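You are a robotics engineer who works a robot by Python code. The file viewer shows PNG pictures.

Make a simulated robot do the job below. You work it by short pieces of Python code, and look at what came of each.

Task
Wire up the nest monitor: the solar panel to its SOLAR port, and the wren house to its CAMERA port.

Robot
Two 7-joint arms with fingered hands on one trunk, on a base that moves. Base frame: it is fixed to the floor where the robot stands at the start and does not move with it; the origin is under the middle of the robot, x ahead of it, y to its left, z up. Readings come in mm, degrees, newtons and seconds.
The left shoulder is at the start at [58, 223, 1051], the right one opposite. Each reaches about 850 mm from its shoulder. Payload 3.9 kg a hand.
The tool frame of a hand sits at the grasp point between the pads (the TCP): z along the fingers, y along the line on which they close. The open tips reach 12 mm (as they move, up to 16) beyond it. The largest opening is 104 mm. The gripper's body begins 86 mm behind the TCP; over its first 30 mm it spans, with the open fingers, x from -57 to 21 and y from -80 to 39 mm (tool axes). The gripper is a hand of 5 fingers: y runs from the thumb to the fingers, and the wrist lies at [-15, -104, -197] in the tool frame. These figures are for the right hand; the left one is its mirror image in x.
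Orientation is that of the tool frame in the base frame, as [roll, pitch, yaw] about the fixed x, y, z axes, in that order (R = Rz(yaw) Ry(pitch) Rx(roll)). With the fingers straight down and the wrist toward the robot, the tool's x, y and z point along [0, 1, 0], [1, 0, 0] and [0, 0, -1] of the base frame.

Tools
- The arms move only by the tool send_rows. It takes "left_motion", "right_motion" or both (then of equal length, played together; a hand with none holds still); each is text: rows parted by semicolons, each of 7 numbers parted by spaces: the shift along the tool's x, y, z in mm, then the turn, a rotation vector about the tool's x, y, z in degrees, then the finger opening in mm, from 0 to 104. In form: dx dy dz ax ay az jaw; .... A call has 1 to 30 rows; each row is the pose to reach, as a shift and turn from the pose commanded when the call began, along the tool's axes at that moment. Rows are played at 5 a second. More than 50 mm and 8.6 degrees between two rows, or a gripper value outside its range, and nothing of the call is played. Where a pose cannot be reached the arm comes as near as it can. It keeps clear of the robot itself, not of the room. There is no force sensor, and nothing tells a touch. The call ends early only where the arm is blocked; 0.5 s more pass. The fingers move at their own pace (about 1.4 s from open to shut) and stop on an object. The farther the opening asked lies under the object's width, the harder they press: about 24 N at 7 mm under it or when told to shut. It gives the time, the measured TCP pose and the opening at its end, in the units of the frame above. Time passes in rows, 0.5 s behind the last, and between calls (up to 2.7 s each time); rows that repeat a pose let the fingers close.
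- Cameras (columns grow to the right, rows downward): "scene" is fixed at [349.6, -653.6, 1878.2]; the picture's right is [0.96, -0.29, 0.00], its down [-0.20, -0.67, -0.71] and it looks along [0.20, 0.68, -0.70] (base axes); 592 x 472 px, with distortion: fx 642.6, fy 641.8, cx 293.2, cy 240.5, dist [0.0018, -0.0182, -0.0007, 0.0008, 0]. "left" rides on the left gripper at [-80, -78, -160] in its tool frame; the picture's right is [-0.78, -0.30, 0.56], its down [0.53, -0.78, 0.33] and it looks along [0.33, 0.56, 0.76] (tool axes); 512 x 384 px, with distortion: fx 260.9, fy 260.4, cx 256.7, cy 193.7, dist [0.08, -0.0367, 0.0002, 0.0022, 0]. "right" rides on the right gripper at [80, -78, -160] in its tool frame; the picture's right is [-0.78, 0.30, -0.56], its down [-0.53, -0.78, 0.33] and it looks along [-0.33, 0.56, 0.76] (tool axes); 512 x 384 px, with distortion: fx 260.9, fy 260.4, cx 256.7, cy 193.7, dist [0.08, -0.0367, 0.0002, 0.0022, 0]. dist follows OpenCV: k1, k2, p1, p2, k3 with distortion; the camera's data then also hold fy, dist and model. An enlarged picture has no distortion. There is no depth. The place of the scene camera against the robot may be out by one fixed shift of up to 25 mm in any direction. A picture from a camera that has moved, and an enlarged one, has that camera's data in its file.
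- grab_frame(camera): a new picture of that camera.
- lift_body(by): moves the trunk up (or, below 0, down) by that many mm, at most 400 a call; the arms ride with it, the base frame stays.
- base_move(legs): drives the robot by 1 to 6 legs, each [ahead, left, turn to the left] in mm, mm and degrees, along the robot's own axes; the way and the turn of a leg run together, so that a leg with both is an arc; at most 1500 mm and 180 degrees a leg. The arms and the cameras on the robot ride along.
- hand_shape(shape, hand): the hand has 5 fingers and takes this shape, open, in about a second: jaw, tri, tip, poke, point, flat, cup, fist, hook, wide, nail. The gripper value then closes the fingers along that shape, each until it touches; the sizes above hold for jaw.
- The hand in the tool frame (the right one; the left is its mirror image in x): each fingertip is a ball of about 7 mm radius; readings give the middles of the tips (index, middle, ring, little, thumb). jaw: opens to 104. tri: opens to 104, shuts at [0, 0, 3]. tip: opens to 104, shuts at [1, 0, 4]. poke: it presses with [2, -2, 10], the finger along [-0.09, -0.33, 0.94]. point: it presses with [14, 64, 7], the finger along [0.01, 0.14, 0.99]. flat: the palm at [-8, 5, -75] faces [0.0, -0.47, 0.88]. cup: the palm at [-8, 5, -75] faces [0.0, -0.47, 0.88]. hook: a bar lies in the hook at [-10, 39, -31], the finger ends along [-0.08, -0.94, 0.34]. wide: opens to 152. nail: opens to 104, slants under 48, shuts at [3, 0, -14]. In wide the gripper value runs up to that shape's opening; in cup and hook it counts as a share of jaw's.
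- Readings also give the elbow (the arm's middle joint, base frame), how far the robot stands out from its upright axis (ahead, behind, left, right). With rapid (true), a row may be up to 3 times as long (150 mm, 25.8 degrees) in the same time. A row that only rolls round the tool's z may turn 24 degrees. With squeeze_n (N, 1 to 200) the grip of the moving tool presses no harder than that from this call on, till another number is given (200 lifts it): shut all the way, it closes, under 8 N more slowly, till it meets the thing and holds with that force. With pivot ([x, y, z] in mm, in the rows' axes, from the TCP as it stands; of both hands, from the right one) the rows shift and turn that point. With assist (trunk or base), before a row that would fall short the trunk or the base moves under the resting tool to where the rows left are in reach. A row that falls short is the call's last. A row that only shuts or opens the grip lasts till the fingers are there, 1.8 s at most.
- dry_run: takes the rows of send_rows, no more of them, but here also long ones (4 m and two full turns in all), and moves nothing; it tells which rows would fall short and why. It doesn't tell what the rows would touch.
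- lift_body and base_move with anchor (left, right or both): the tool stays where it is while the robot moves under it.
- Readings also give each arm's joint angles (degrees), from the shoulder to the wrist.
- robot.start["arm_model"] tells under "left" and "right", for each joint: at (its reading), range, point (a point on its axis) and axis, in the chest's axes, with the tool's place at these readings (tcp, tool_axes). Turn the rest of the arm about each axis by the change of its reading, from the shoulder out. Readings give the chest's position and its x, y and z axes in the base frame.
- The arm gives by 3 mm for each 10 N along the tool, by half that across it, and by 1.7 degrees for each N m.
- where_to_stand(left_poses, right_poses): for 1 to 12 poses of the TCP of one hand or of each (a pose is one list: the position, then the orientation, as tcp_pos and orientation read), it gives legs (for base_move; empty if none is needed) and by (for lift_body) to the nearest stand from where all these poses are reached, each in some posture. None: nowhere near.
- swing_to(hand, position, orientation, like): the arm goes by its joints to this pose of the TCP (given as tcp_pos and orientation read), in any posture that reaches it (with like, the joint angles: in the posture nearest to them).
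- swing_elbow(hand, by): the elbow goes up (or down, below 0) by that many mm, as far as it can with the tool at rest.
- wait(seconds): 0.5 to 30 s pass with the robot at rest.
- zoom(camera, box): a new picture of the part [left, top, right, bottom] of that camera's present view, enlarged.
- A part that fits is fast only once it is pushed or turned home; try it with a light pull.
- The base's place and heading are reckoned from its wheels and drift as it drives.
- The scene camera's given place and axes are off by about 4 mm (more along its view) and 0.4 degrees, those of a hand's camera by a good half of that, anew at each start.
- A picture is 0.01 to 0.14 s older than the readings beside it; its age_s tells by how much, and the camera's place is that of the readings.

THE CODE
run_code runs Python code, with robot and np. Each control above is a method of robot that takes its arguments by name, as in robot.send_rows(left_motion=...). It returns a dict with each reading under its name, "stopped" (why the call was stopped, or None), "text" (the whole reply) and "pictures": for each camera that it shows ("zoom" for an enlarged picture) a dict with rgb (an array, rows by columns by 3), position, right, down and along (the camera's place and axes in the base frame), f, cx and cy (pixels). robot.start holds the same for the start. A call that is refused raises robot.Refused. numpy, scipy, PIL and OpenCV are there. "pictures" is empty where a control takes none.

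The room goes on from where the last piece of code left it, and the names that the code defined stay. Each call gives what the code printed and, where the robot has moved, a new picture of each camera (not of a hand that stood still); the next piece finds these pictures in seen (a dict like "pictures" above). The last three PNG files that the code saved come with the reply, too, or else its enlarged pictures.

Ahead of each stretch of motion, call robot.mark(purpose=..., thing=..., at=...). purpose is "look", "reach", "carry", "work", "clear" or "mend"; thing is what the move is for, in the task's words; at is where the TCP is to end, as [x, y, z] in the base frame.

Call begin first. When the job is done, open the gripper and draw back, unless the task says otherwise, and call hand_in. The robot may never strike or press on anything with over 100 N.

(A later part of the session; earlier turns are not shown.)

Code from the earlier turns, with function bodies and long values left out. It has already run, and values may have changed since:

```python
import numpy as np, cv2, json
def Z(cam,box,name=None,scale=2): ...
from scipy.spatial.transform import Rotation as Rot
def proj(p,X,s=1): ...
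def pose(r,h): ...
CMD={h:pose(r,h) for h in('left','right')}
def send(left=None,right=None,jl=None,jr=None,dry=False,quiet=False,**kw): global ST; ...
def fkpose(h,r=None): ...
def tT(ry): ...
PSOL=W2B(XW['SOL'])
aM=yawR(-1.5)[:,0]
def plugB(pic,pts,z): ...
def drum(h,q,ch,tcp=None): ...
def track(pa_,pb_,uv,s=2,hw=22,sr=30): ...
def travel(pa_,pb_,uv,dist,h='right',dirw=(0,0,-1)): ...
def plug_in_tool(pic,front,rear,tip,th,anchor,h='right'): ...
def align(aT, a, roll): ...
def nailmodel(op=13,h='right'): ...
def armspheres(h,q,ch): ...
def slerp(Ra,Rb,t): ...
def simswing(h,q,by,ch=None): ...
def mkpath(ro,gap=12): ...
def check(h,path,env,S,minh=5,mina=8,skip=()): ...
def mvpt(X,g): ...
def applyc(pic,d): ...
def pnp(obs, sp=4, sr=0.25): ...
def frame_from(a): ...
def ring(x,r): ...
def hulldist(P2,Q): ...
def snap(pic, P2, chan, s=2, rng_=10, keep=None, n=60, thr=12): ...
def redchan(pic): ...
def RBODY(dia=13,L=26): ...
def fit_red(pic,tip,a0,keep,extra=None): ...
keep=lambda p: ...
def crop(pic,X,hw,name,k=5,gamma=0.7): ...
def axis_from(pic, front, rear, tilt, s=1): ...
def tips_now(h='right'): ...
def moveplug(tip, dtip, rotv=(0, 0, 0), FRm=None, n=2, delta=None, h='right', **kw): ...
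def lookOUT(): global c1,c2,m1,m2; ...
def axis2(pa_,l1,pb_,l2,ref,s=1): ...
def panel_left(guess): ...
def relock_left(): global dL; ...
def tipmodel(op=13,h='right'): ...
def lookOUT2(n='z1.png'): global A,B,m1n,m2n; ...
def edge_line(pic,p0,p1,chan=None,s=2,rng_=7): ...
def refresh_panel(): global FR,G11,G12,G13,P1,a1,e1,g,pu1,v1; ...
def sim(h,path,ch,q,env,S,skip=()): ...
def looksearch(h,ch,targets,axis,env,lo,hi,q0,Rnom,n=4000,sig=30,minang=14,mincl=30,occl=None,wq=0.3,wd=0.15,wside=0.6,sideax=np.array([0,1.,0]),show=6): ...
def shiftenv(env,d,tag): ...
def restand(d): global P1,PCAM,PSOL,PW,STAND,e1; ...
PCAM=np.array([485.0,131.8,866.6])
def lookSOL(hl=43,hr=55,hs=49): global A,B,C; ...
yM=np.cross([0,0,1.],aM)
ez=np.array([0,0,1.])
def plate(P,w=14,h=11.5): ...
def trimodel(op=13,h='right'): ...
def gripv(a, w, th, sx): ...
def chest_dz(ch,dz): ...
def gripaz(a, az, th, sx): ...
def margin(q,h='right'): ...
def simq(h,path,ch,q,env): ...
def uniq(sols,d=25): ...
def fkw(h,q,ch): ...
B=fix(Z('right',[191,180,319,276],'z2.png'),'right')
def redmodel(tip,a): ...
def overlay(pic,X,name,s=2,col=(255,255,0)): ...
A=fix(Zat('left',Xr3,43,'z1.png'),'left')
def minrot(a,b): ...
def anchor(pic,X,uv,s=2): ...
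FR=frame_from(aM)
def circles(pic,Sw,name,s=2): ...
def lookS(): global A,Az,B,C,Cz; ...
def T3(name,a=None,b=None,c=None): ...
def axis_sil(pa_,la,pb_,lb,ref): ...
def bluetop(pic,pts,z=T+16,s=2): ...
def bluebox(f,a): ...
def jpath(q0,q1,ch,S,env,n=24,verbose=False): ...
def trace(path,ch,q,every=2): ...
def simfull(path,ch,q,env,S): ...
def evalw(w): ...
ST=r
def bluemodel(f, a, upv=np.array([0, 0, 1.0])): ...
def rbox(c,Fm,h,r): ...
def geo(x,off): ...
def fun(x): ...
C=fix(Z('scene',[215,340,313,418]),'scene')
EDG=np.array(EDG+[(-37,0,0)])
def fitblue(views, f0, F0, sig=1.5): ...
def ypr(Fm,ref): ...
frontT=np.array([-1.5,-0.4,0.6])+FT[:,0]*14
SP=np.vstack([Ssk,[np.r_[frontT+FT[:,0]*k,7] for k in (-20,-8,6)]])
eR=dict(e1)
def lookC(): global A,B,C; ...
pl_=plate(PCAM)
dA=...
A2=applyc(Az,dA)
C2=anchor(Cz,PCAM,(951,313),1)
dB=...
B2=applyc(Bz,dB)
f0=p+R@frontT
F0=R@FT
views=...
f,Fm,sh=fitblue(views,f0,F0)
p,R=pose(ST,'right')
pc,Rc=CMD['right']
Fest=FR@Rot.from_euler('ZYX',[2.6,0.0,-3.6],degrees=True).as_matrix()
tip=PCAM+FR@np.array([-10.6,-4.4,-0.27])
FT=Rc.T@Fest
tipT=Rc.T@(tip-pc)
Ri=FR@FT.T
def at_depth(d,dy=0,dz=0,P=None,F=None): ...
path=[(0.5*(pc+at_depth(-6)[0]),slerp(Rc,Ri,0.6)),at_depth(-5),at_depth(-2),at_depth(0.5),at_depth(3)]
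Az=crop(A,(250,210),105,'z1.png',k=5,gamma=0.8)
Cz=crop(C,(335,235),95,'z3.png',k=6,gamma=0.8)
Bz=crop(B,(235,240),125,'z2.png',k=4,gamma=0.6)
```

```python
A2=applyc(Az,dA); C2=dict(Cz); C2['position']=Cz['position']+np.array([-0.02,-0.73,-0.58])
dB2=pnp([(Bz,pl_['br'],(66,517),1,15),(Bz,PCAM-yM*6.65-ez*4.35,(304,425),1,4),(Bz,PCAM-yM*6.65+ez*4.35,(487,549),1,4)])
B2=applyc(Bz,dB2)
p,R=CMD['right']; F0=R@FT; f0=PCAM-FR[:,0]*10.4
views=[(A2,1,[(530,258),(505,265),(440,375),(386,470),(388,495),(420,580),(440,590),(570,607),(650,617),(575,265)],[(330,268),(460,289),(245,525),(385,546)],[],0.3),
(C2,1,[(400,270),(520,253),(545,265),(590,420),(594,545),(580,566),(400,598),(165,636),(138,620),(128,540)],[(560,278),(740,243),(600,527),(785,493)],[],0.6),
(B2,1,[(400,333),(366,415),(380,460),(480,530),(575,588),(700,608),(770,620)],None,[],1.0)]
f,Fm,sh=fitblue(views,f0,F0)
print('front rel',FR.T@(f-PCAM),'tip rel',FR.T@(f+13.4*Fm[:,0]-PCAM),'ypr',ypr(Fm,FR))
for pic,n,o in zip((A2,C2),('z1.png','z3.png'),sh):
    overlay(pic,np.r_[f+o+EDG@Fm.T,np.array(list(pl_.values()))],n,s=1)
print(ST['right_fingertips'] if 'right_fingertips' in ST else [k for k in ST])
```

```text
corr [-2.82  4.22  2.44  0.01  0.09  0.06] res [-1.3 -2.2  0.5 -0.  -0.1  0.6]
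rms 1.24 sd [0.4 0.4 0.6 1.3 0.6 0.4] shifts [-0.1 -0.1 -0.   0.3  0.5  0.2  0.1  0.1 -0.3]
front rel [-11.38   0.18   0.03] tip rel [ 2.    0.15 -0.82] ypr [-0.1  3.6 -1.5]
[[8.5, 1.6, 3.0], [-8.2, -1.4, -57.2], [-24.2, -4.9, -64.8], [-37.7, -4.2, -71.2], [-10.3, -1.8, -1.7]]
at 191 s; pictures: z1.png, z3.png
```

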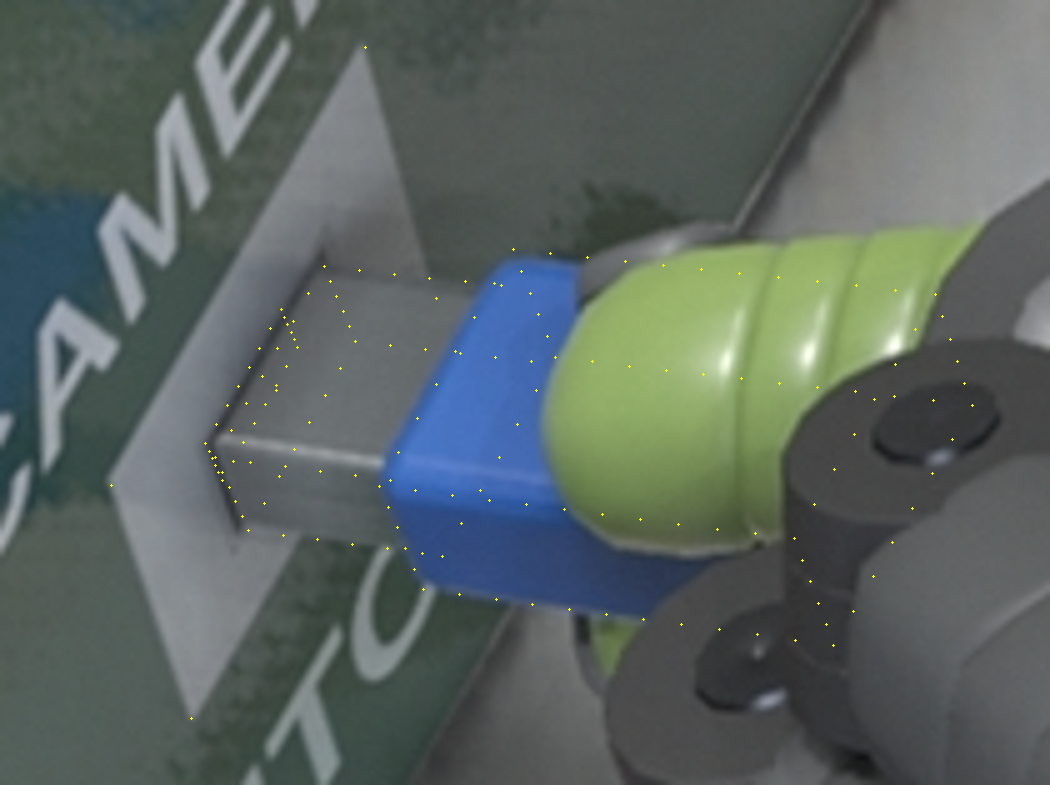

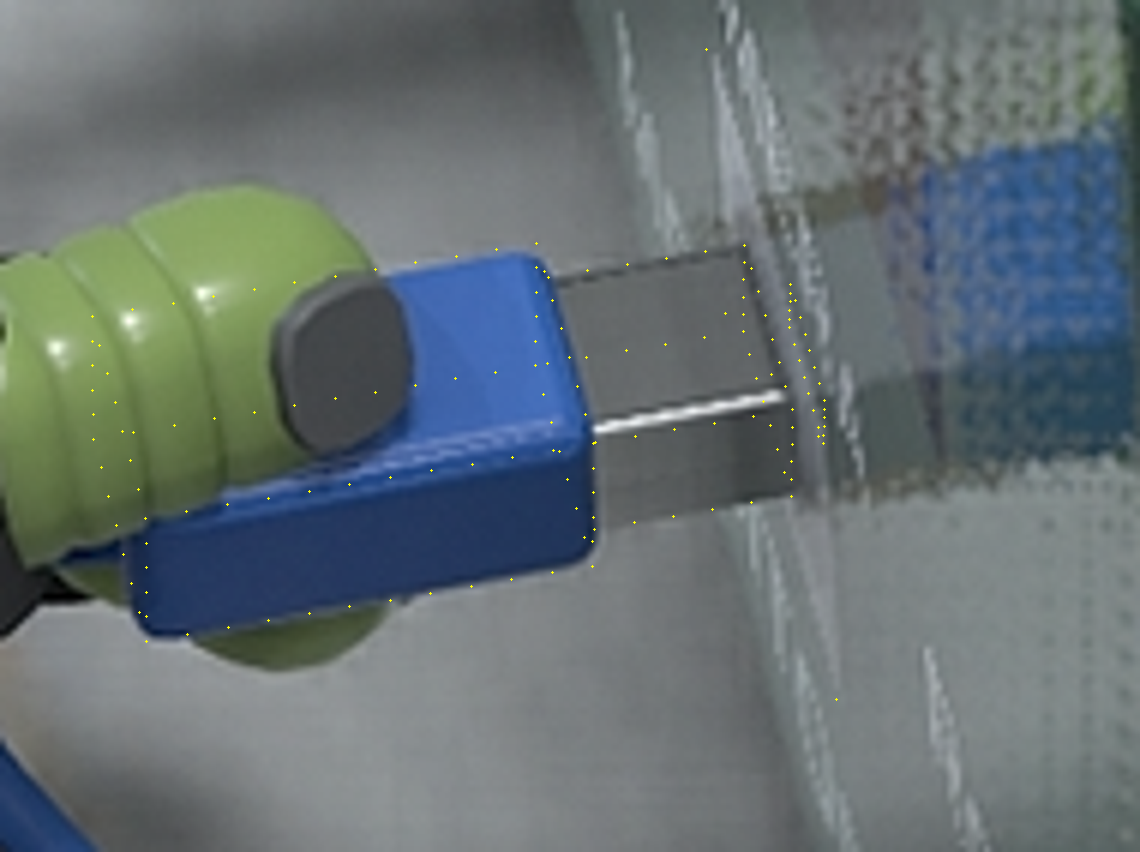

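```python
pc,Rc=CMD['right']
Fest=FR@Rot.from_euler('ZYX',[0,1.8,-0.7],degrees=True).as_matrix()
tip=PCAM+FR@np.array([2.2,0,0.0])
FT=Rc.T@Fest; tipT=Rc.T@(tip-pc)
path=[at_depth(3.5),at_depth(5.5),at_depth(7.5),at_depth(9.5)]
r=send(right=path)
def lookC2():
    global Az,Bz,Cz
    lookC(); Az=crop(A,(230,210),105,'z1.png',k=5,gamma=0.8); Cz=crop(C,(335,235),95,'z3.png',k=6,gamma=0.8); Bz=crop(B,(235,240),125,'z2.png',k=4,gamma=0.6)
lookC2(); print(ST['right_fingertips'])
```

```text
right t 192.2 pos [464.8 136.1 862.4] err [-2.34  0.18 -1.19] ang err [-0.01  0.38 -0.15] open 0.8 q [52.1, 26.0, -102.1, 116.1, -37.8, -77.9, 3.9] elbow [277.9, -195.5, 969.3]
["right joints allow a turn about the tool's z of: [140.0, -150.0]"]
[[8.5, 1.6, 3.0], [-8.2, -1.4, -57.2], [-24.2, -4.9, -64.8], [-37.7, -4.2, -71.2], [-10.3, -1.8, -1.7]]
at 192 s; pictures: scene, right, z1.png, z3.png, z2.png
```

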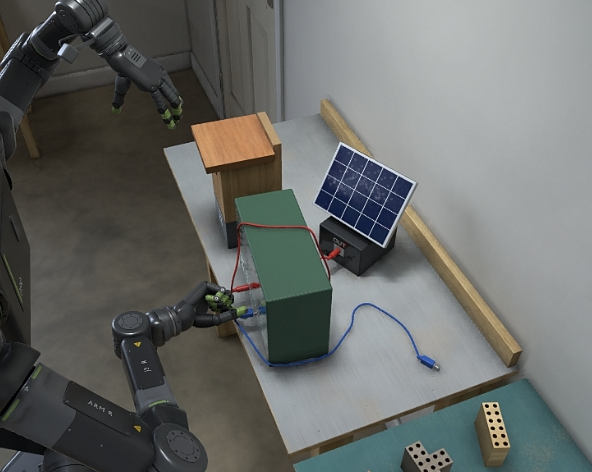

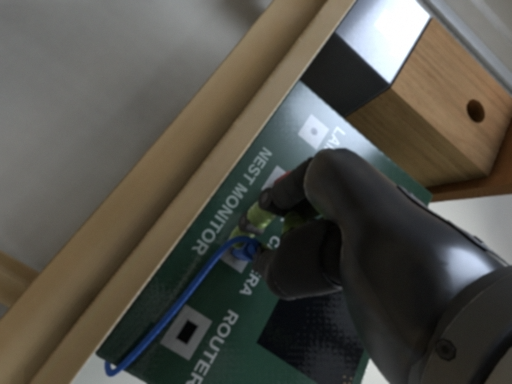

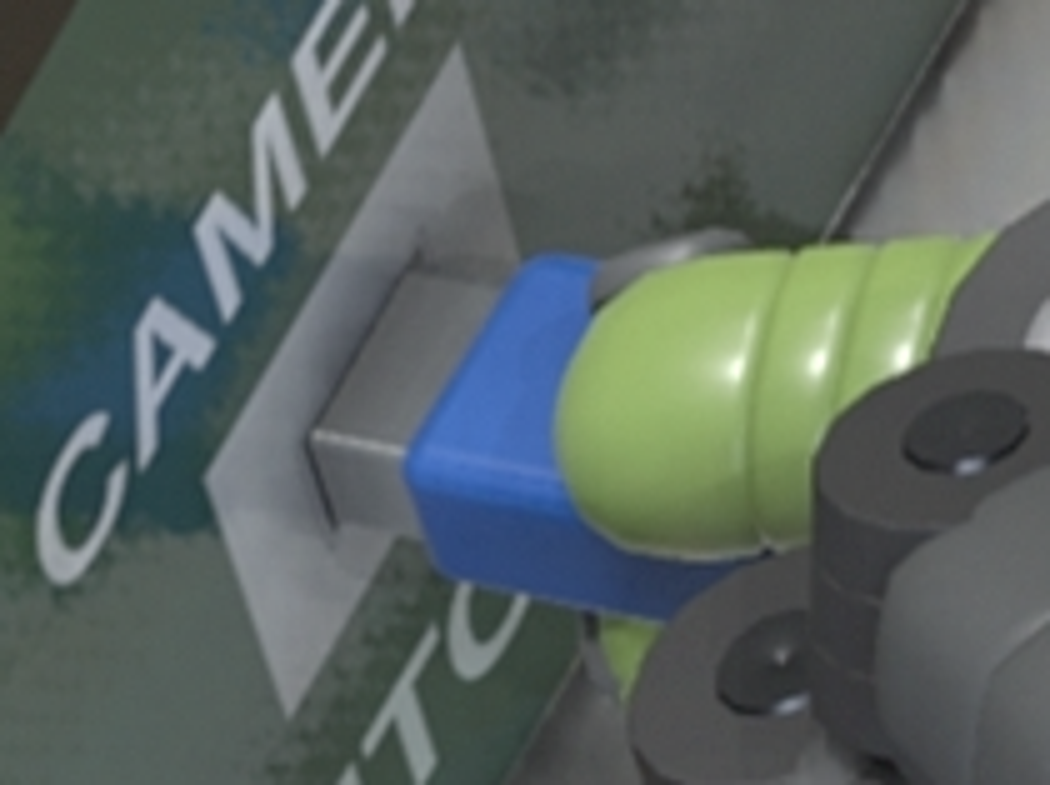

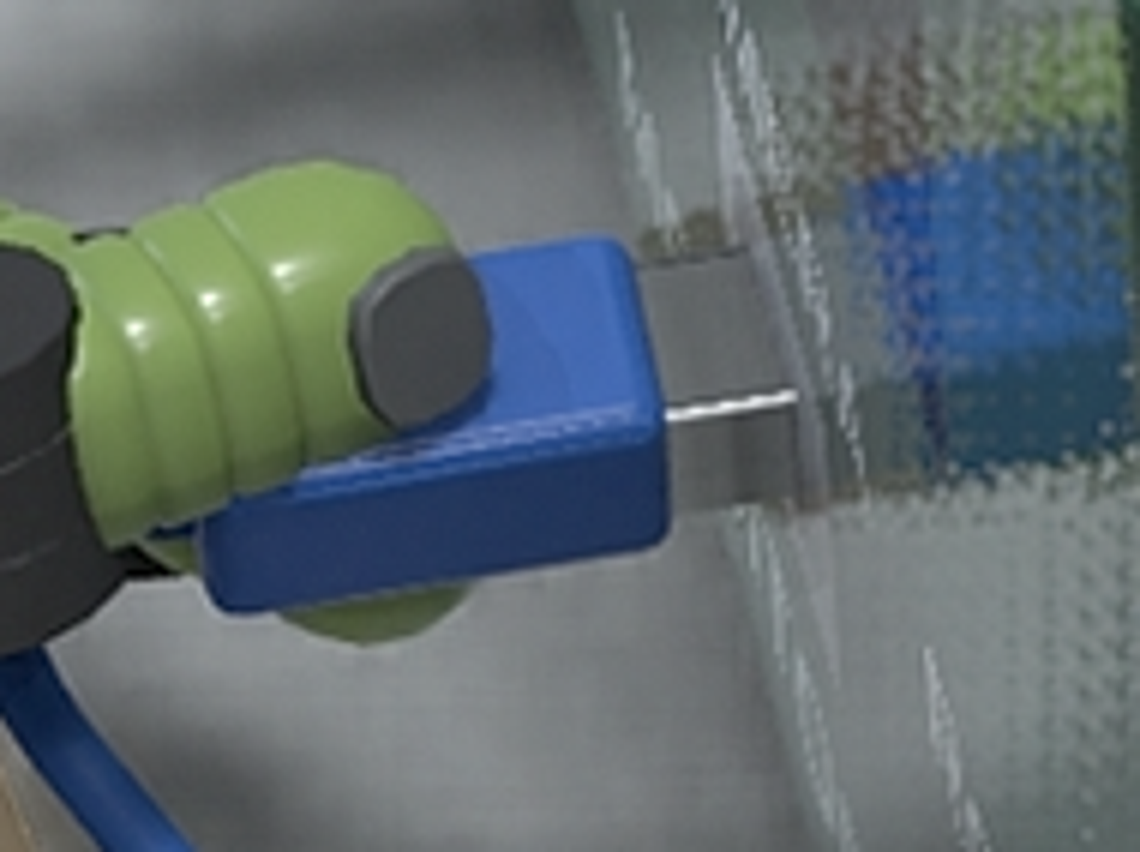

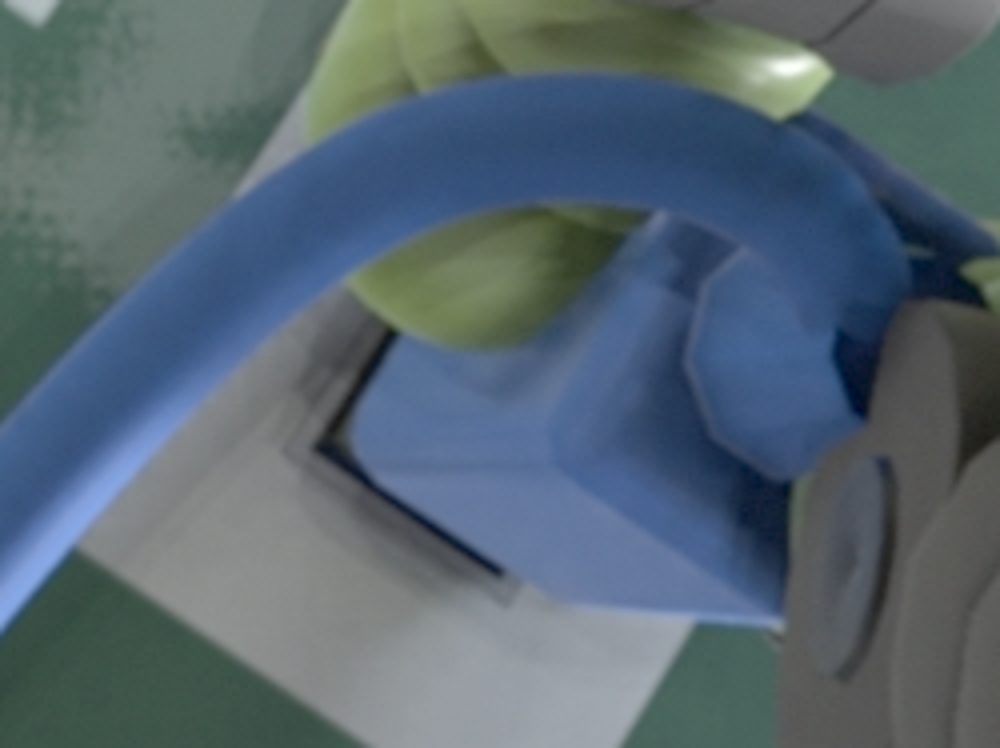

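```python
A2=applyc(Az,dA); C2=dict(Cz); C2['position']=Cz['position']+np.array([-0.02,-0.73,-0.58])
dB2=pnp([(Bz,pl_['br'],(72,545),1,15),(Bz,PCAM-yM*6.65-ez*4.35,(318,450),1,4),(Bz,PCAM-yM*6.65+ez*4.35,(502,576),1,4)])
B2=applyc(Bz,dB2)
p,R=CMD['right']; F0=R@FT; f0=PCAM-FR[:,0]*7
views=[(A2,1,[(555,255),(530,262),(465,365),(406,462),(408,490),(438,568),(460,580),(580,603),(660,619),(595,262)],[(425,268),(500,284),(338,523),(412,538)],[],0.3),
(C2,1,[(475,254),(600,238),(625,250),(665,410),(668,525),(655,545),(470,578),(240,613),(212,595),(202,520)],[(640,266),(740,251),(675,515),(790,497)],[],0.6),
(B2,1,[(400,336),(352,425),(362,470),(470,545),(555,600),(700,612),(770,622)],None,[],1.0)]
f,Fm,sh=fitblue(views,f0,F0)
print('front rel',FR.T@(f-PCAM),'tip rel',FR.T@(f+13.4*Fm[:,0]-PCAM),'ypr',ypr(Fm,FR))
for pic,n,o in zip((A2,C2),('z1.png','z3.png'),sh):
    overlay(pic,np.r_[f+o+EDG@Fm.T,np.array(list(pl_.values()))],n,s=1)
p,R=pose(ST,'right'); print('tips rel', (FR.T@((p+np.array(ST['right_fingertips'])@R.T)-PCAM).T).T.round(1))
```

```text
corr [-3.14  4.61  2.2   0.02  0.09  0.04] res [-1.2 -2.   0.2  0.2  0.2  0.3]
rms 1.24 sd [0.4 0.4 0.6 1.3 0.6 0.4] shifts [-0.1 -0.1 -0.   0.2  0.5  0.2  0.1  0.3 -0.3]
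front rel [-6.93  0.21 -0.42] tip rel [ 6.43 -0.34 -1.25] ypr [-2.4  3.5 -2.3]
tips rel [[-18.9   1.1 -13.1]
 [-74.5  17.4  10.5]
 [-80.3  17.9  27.5]
 [-84.2  21.7  41.4]
 [-21.6   1.    6.4]]
at 192 s; pictures: z1.png, z3.png
```

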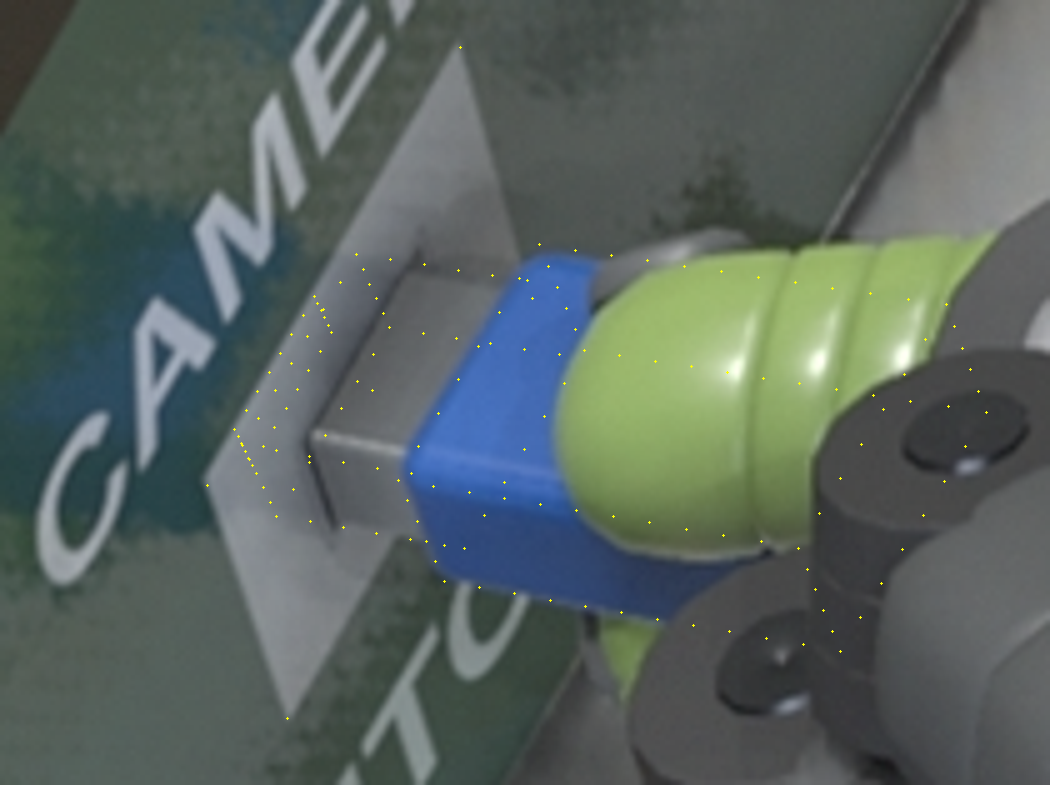

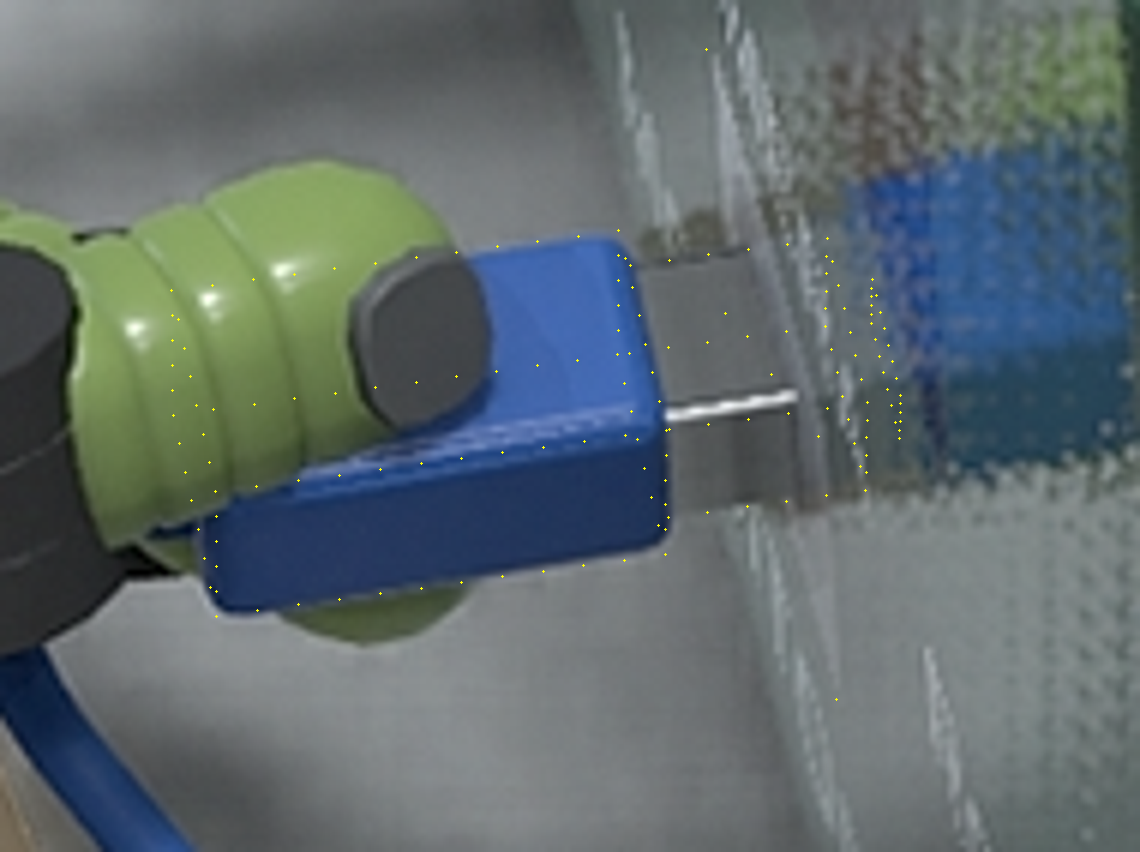

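```python
path=[at_depth(10,-0.4,-0.6),at_depth(11.2,-0.7,-1.0),at_depth(12.7,-0.7,-1.0),at_depth(14.2,-0.7,-1.0)]
r=send(right=path)
lookC2(); print(ST['right_fingertips'])
```

```text
right t 193.3 pos [466.5 136.4 862.5] err [-5.32  1.3  -0.09] ang err [-0.02  0.37  0.15] open 0.7 q [52.2, 26.2, -102.0, 115.7, -37.8, -77.3, 4.2] elbow [277.2, -198.2, 970.8]
["right joints allow a turn about the tool's z of: [140.0, -150.0]"]
[[8.0, 0.2, 2.5], [-8.2, -1.4, -57.2], [-24.2, -4.9, -64.8], [-37.7, -4.2, -71.2], [-10.3, -1.8, -1.7]]
at 193 s; pictures: scene, z1.png, z3.png, z2.png
```

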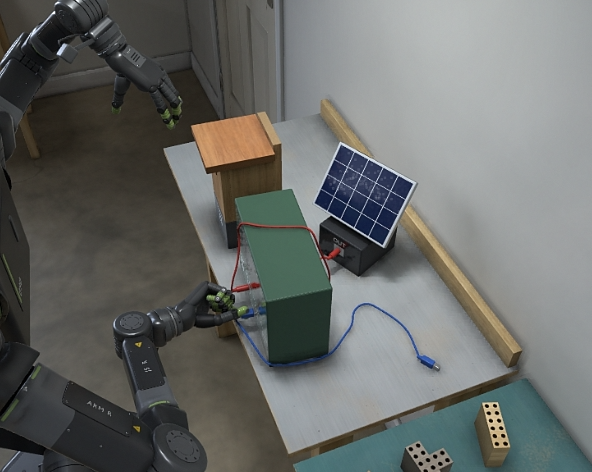

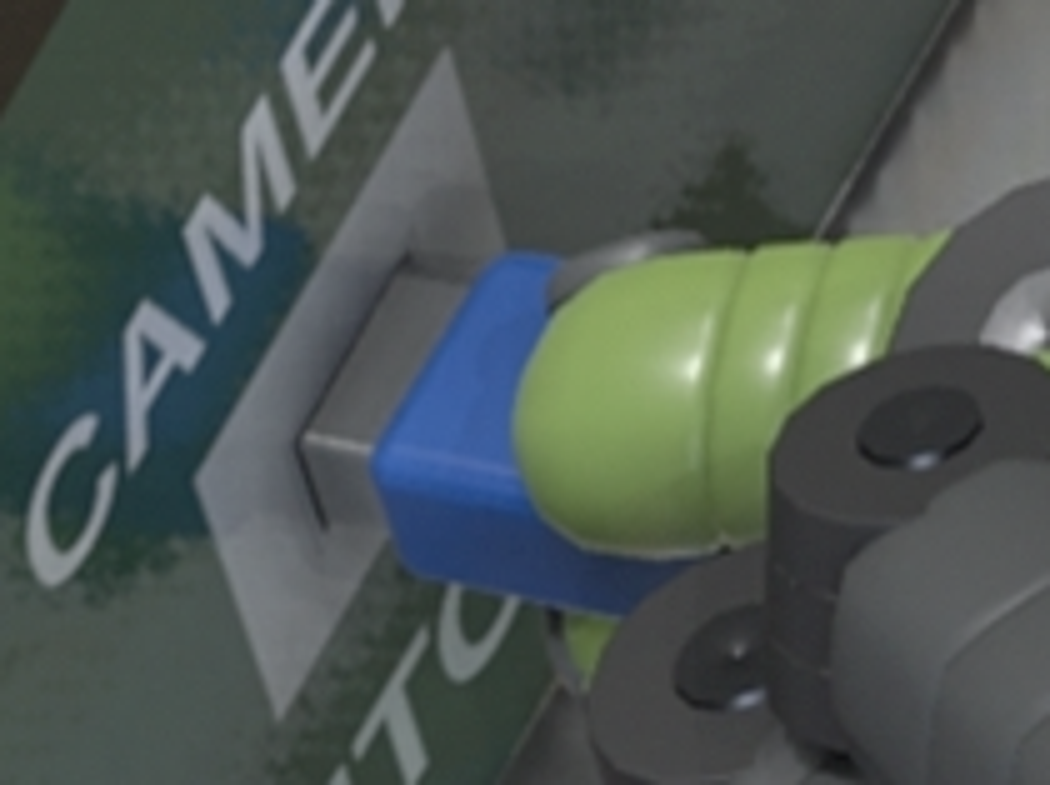

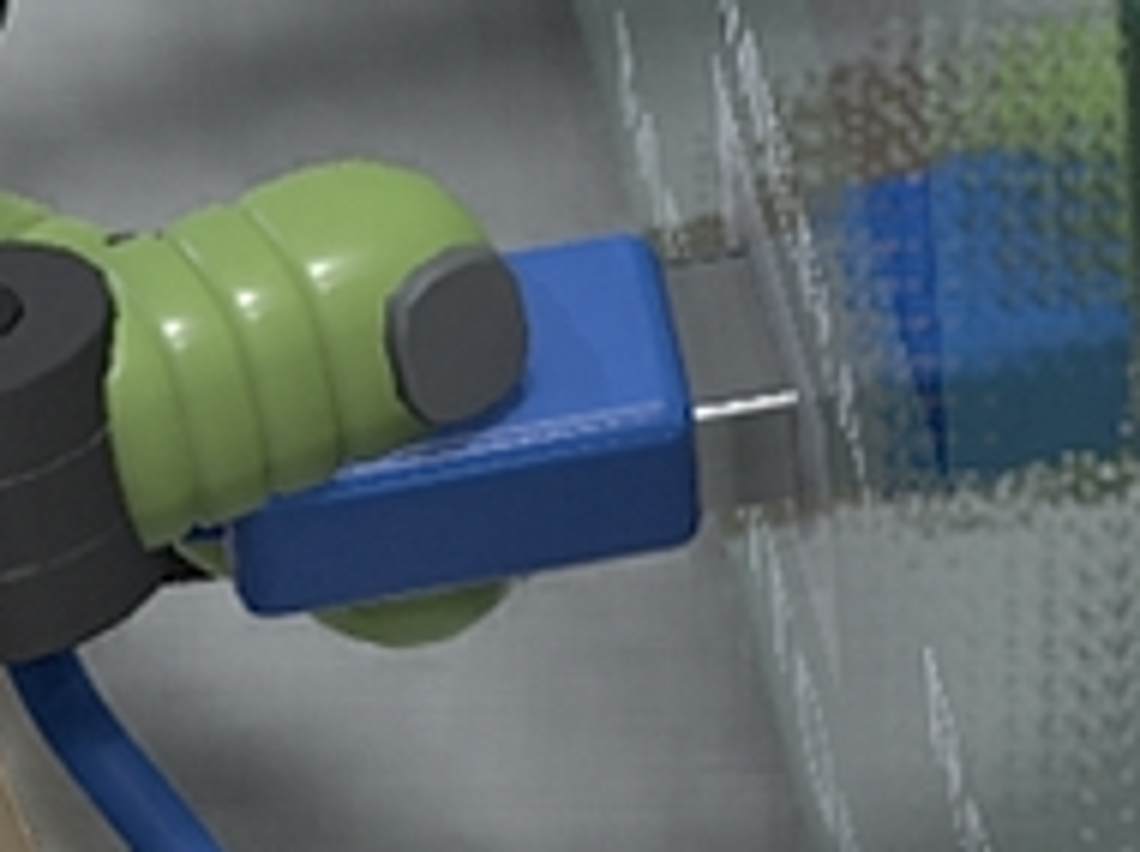

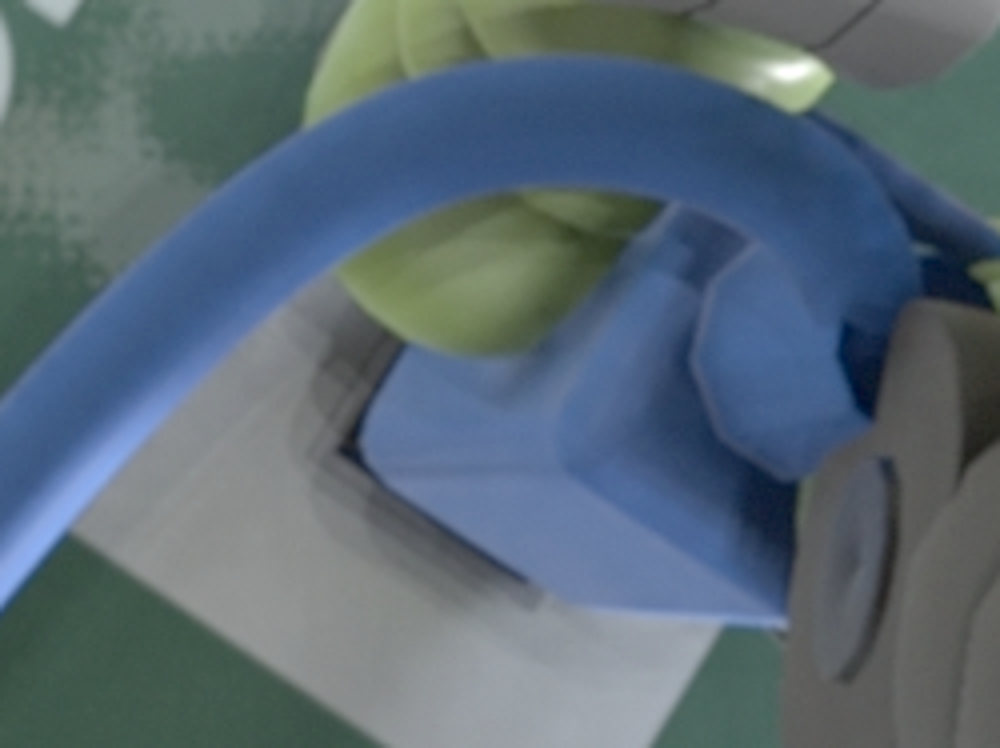

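```python
path=[at_depth(14.2,-1.3,-1.7),at_depth(14.4,-1.9,-2.3),at_depth(15.2,-2.0,-2.4),at_depth(16.0,-2.0,-2.4)]
r=send(right=path)
lookC2(); print(ST['right_fingertips'])
```

```text
right t 194.3 pos [468.5 137.5 861.9] err [-5.08  3.75  0.71] ang err [0.19 0.15 0.15] open 0.7 q [52.1, 26.3, -101.9, 115.4, -38.0, -76.9, 4.4] elbow [278.7, -195.4, 971.3]
["right joints allow a turn about the tool's z of: [140.0, -150.0]"]
[[8.0, 0.2, 2.5], [-8.2, -1.4, -57.2], [-24.2, -4.9, -64.8], [-37.7, -4.2, -71.2], [-10.9, -2.4, -1.0]]
at 194 s; pictures: scene, z1.png, z3.png, z2.png
```

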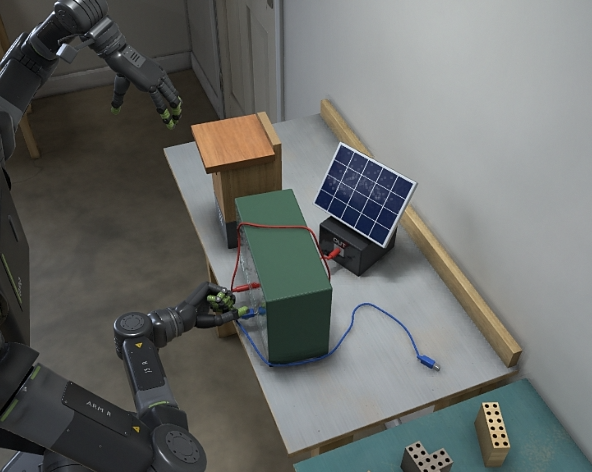

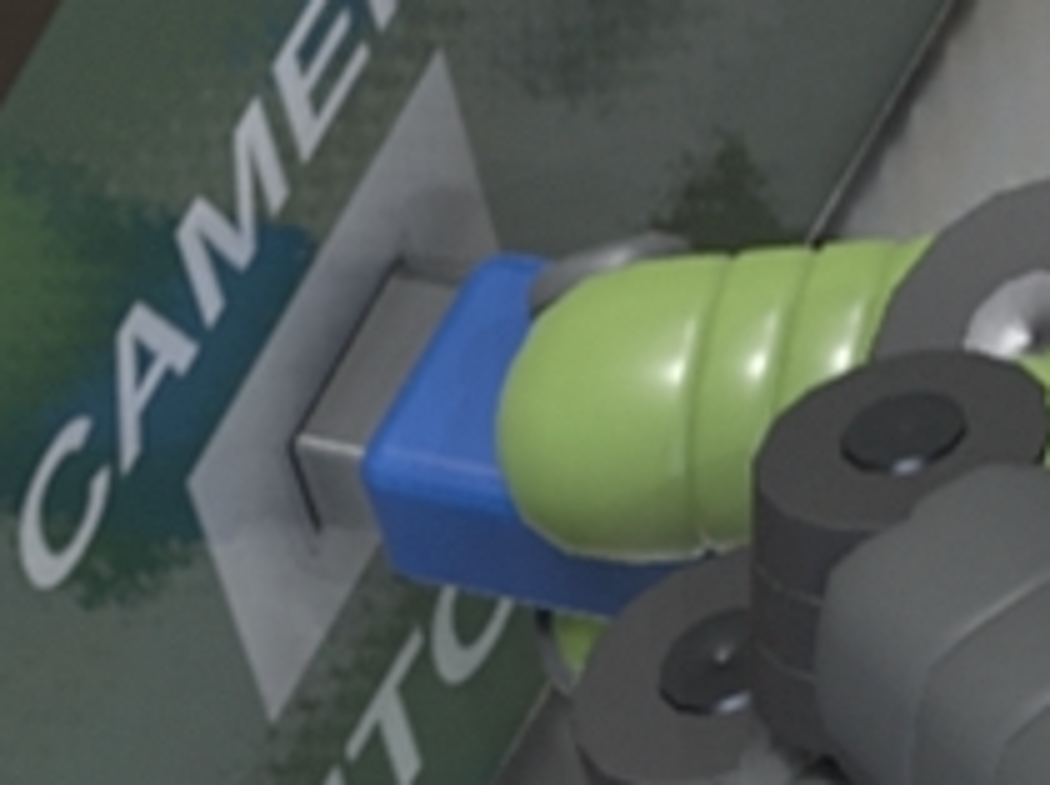

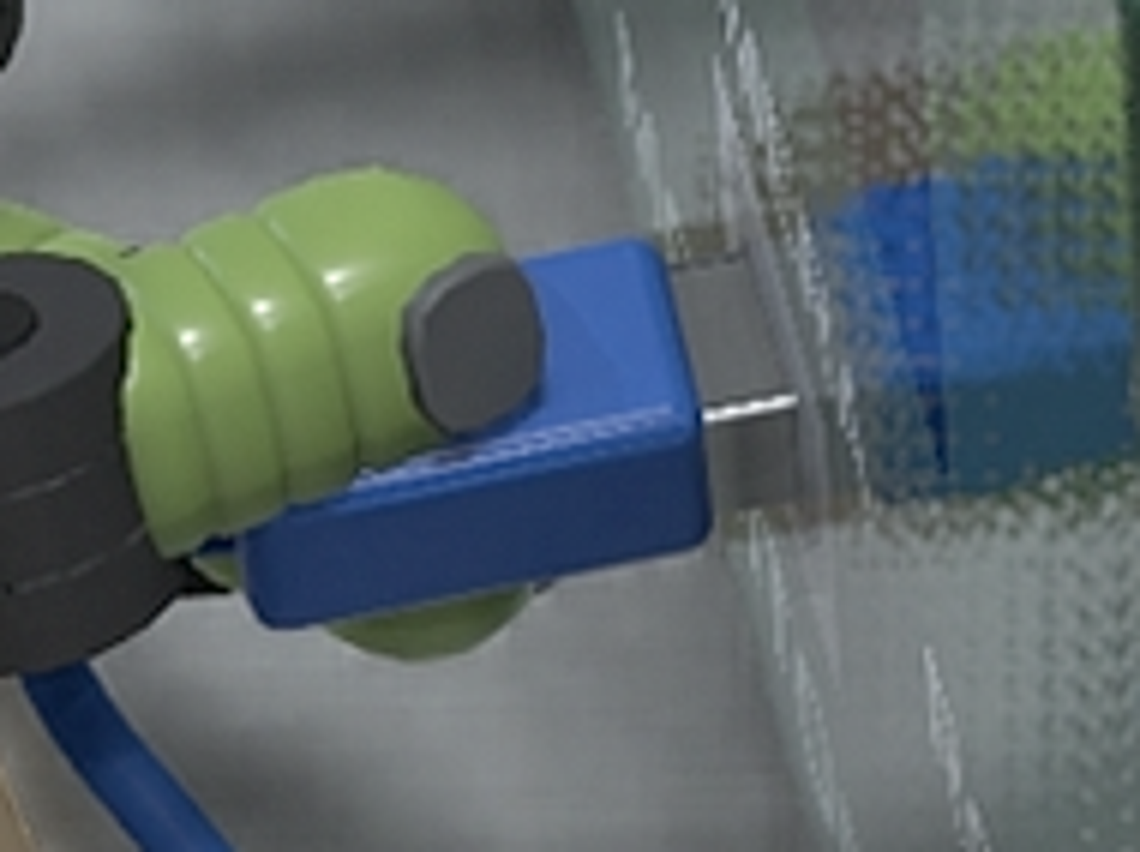

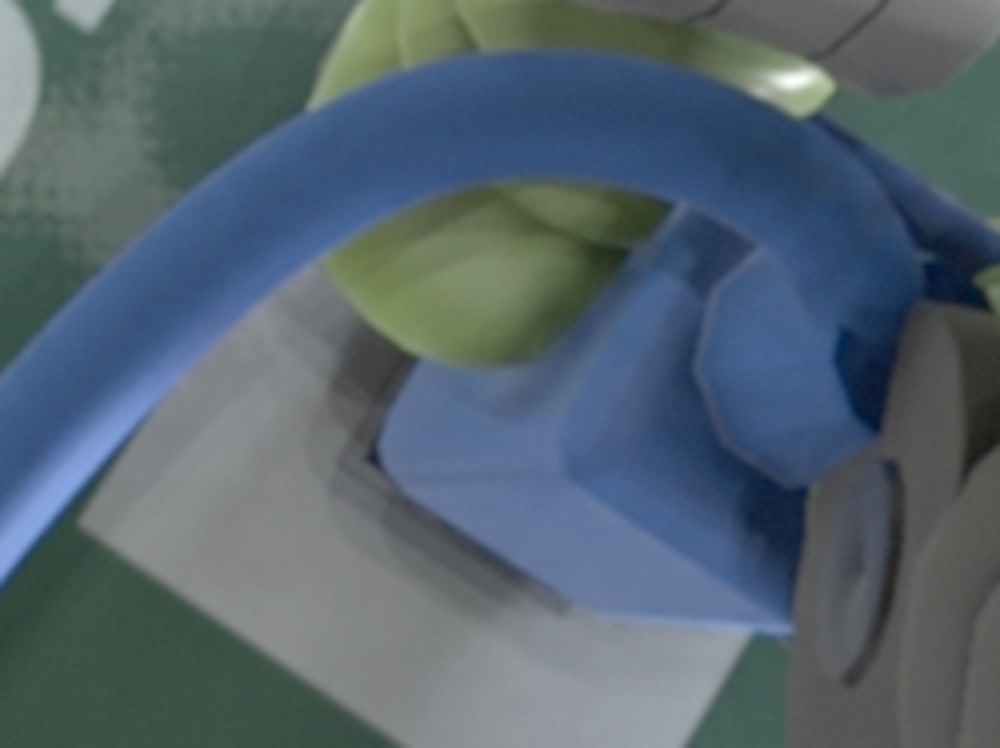

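```python
A2=anchor(applyc(Az,dA),pl_['tl'],(187,484),1); C2=dict(Cz); C2['position']=Cz['position']+np.array([-0.02,-0.73,-0.58])
dB2=pnp([(Bz,pl_['br'],(78,523),1,12),(Bz,PCAM-yM*6.65-ez*4.35,(362,458),1,4),(Bz,PCAM-yM*6.65+ez*4.35,(548,590),1,10)])
B2=applyc(Bz,dB2)
p,R=CMD['right']; F0=R@FT; f0=PCAM-FR[:,0]*5
views=[(A2,1,[(510,254),(485,262),(422,365),(363,462),(365,490),(393,567),(415,580),(540,602),(615,615),(550,260)],[(405,268),(458,281),(322,526),(372,536)],[],0.3),
(C2,1,[(525,256),(635,239),(660,250),(703,410),(711,525),(698,549),(500,590),(285,630),(256,612),(240,540)],[(678,270),(740,258),(715,515),(790,501)],[],0.6),
(B2,1,[(415,365),(378,445),(388,478),(490,548),(590,610),(700,620),(785,630)],None,[],1.0)]
f,Fm,sh=fitblue(views,f0,F0)
print('front rel',FR.T@(f-PCAM),'tip rel',FR.T@(f+13.4*Fm[:,0]-PCAM),'ypr',ypr(Fm,FR))
for P_ in (PSOL,PCAM):
    u=proj(C,np.array([P_-aM*28,P_]),2); print(u,(u[1,1]-u[0,1])/(u[1,0]-u[0,0]))
Z('scene',[180,265,300,361],'z3.png'); Z('left',[335,15,455,105],'z1.png'); Z('right',[150,120,370,285],'z2.png')
```

```text
corr [ 0.35  5.08  2.93  0.04  0.06 -0.03] res [ 0.9  0.2 -0.3 -0.   0.2 -0.2]
rms 0.98 sd [0.4 0.4 0.5 1.3 0.6 0.4] shifts [-0.1 -0.1 -0.1  0.6  0.3  0.2 -0.   0.3  0.2]
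front rel [-5.18  0.08 -0.86] tip rel [ 8.21 -0.27 -1.22] ypr [-1.5  1.6 -2.5]
[[489.4  181.68]
 [650.46 149.12]] -0.20219227341971968
[[571.13 490.82]
 [737.78 455.83]] -0.20996423796940528
at 194 s; pictures: z3.png, z1.png, z2.png
```

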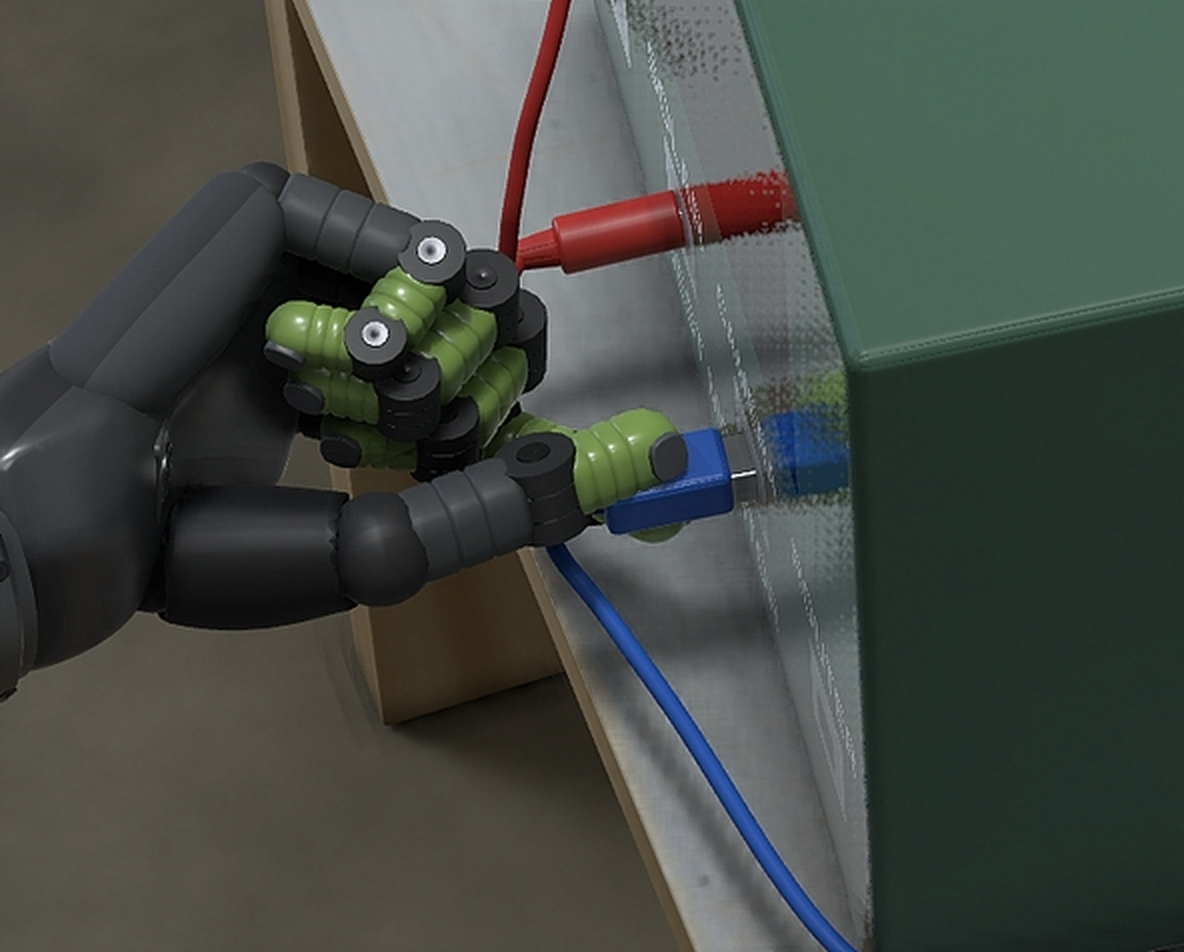

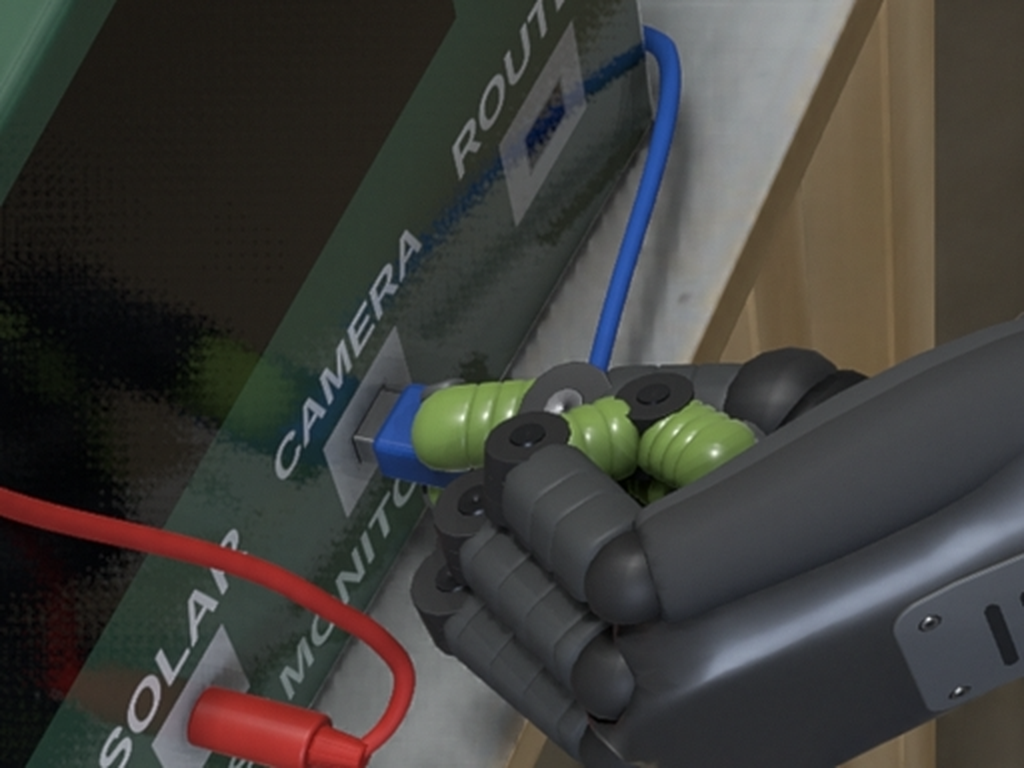

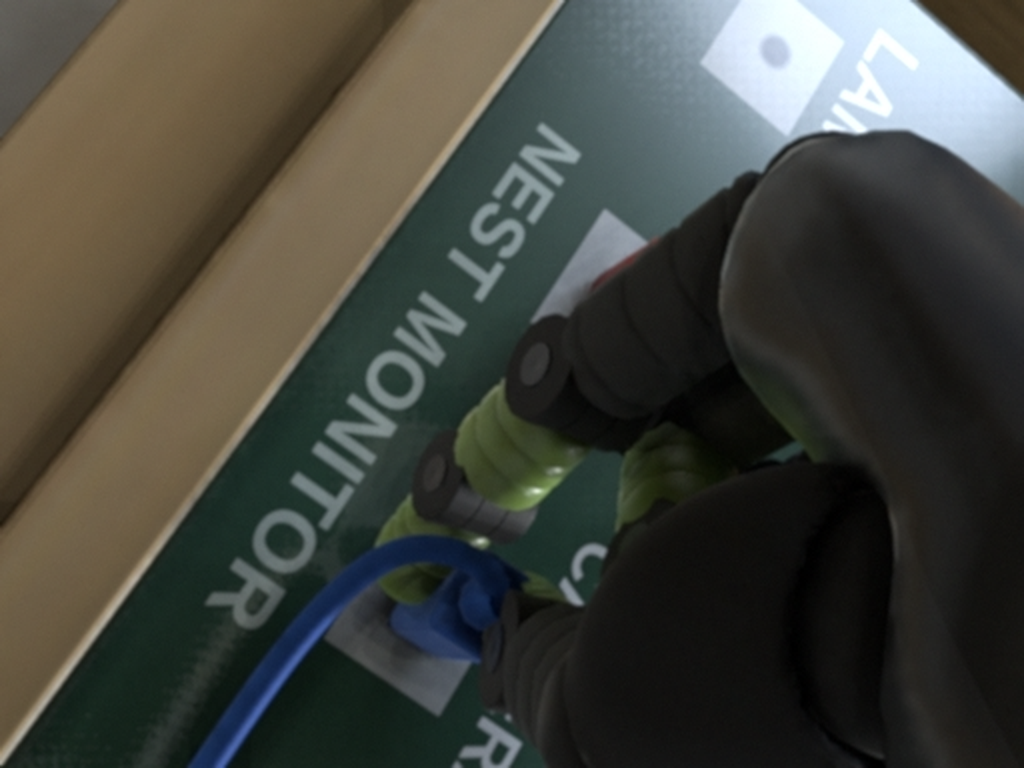

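```python
X0=PCAM+FR@np.array([-20,0,12.])
J=np.zeros((4,3))
for k in range(3):
    J[:2,k]=proj(A2,X0+FR[:,k])[0]-proj(A2,X0)[0]; J[2:,k]=proj(C2,X0+FR[:,k])[0]-proj(C2,X0)[0]
print(J.round(1))
obs=np.array([[435,-60,412,360],[351,-50,492,335],[320,-57,528,333],[310,-59,544,342]],float)
cm=np.array([[459.8,136.1,864.5],[467.1,135.9,863.6],[471.8,135.1,862.6],[473.6,133.75,861.2]])
for i in range(1,4):
    d=np.linalg.lstsq(J,obs[i]-obs[0],rcond=None)[0]; c=FR.T@(cm[i]-cm[0]); print(d.round(2),c.round(2),'give',(c-d).round(2))
print((FR.T@CMD['right'][1]).round(2))
```

```text
[[-17.   -9.3  -3. ]
 [ -2.5  16.  -11.1]
 [ 18.   -3.8  -1. ]
 [ -3.8 -13.9 -11.6]]
[ 4.57  0.96 -0.52] [ 7.3  -0.01 -0.9 ] give [ 2.73 -0.97 -0.38]
[ 6.53  0.72 -0.68] [12.02 -0.69 -1.9 ] give [ 5.49 -1.41 -1.22]
[ 7.36  0.36 -1.24] [13.86 -1.99 -3.3 ] give [ 6.5  -2.35 -2.06]
[[-0.14  0.28  0.95]
 [-0.1   0.95 -0.29]
 [-0.99 -0.13 -0.11]]
at 194 s; pictures: none, as the robot has not moved
```

```python
k1=Z('right',[145,295,229,358]); crop(k1,(256,192),200,'z1.png',k=3,gamma=0.45)
k2=Z('scene',[380,322,478,400]); crop(k2,(300,245),110,'z2.png',k=5,gamma=0.8)
```

```text
at 194 s; pictures: z1.png, z2.png
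```

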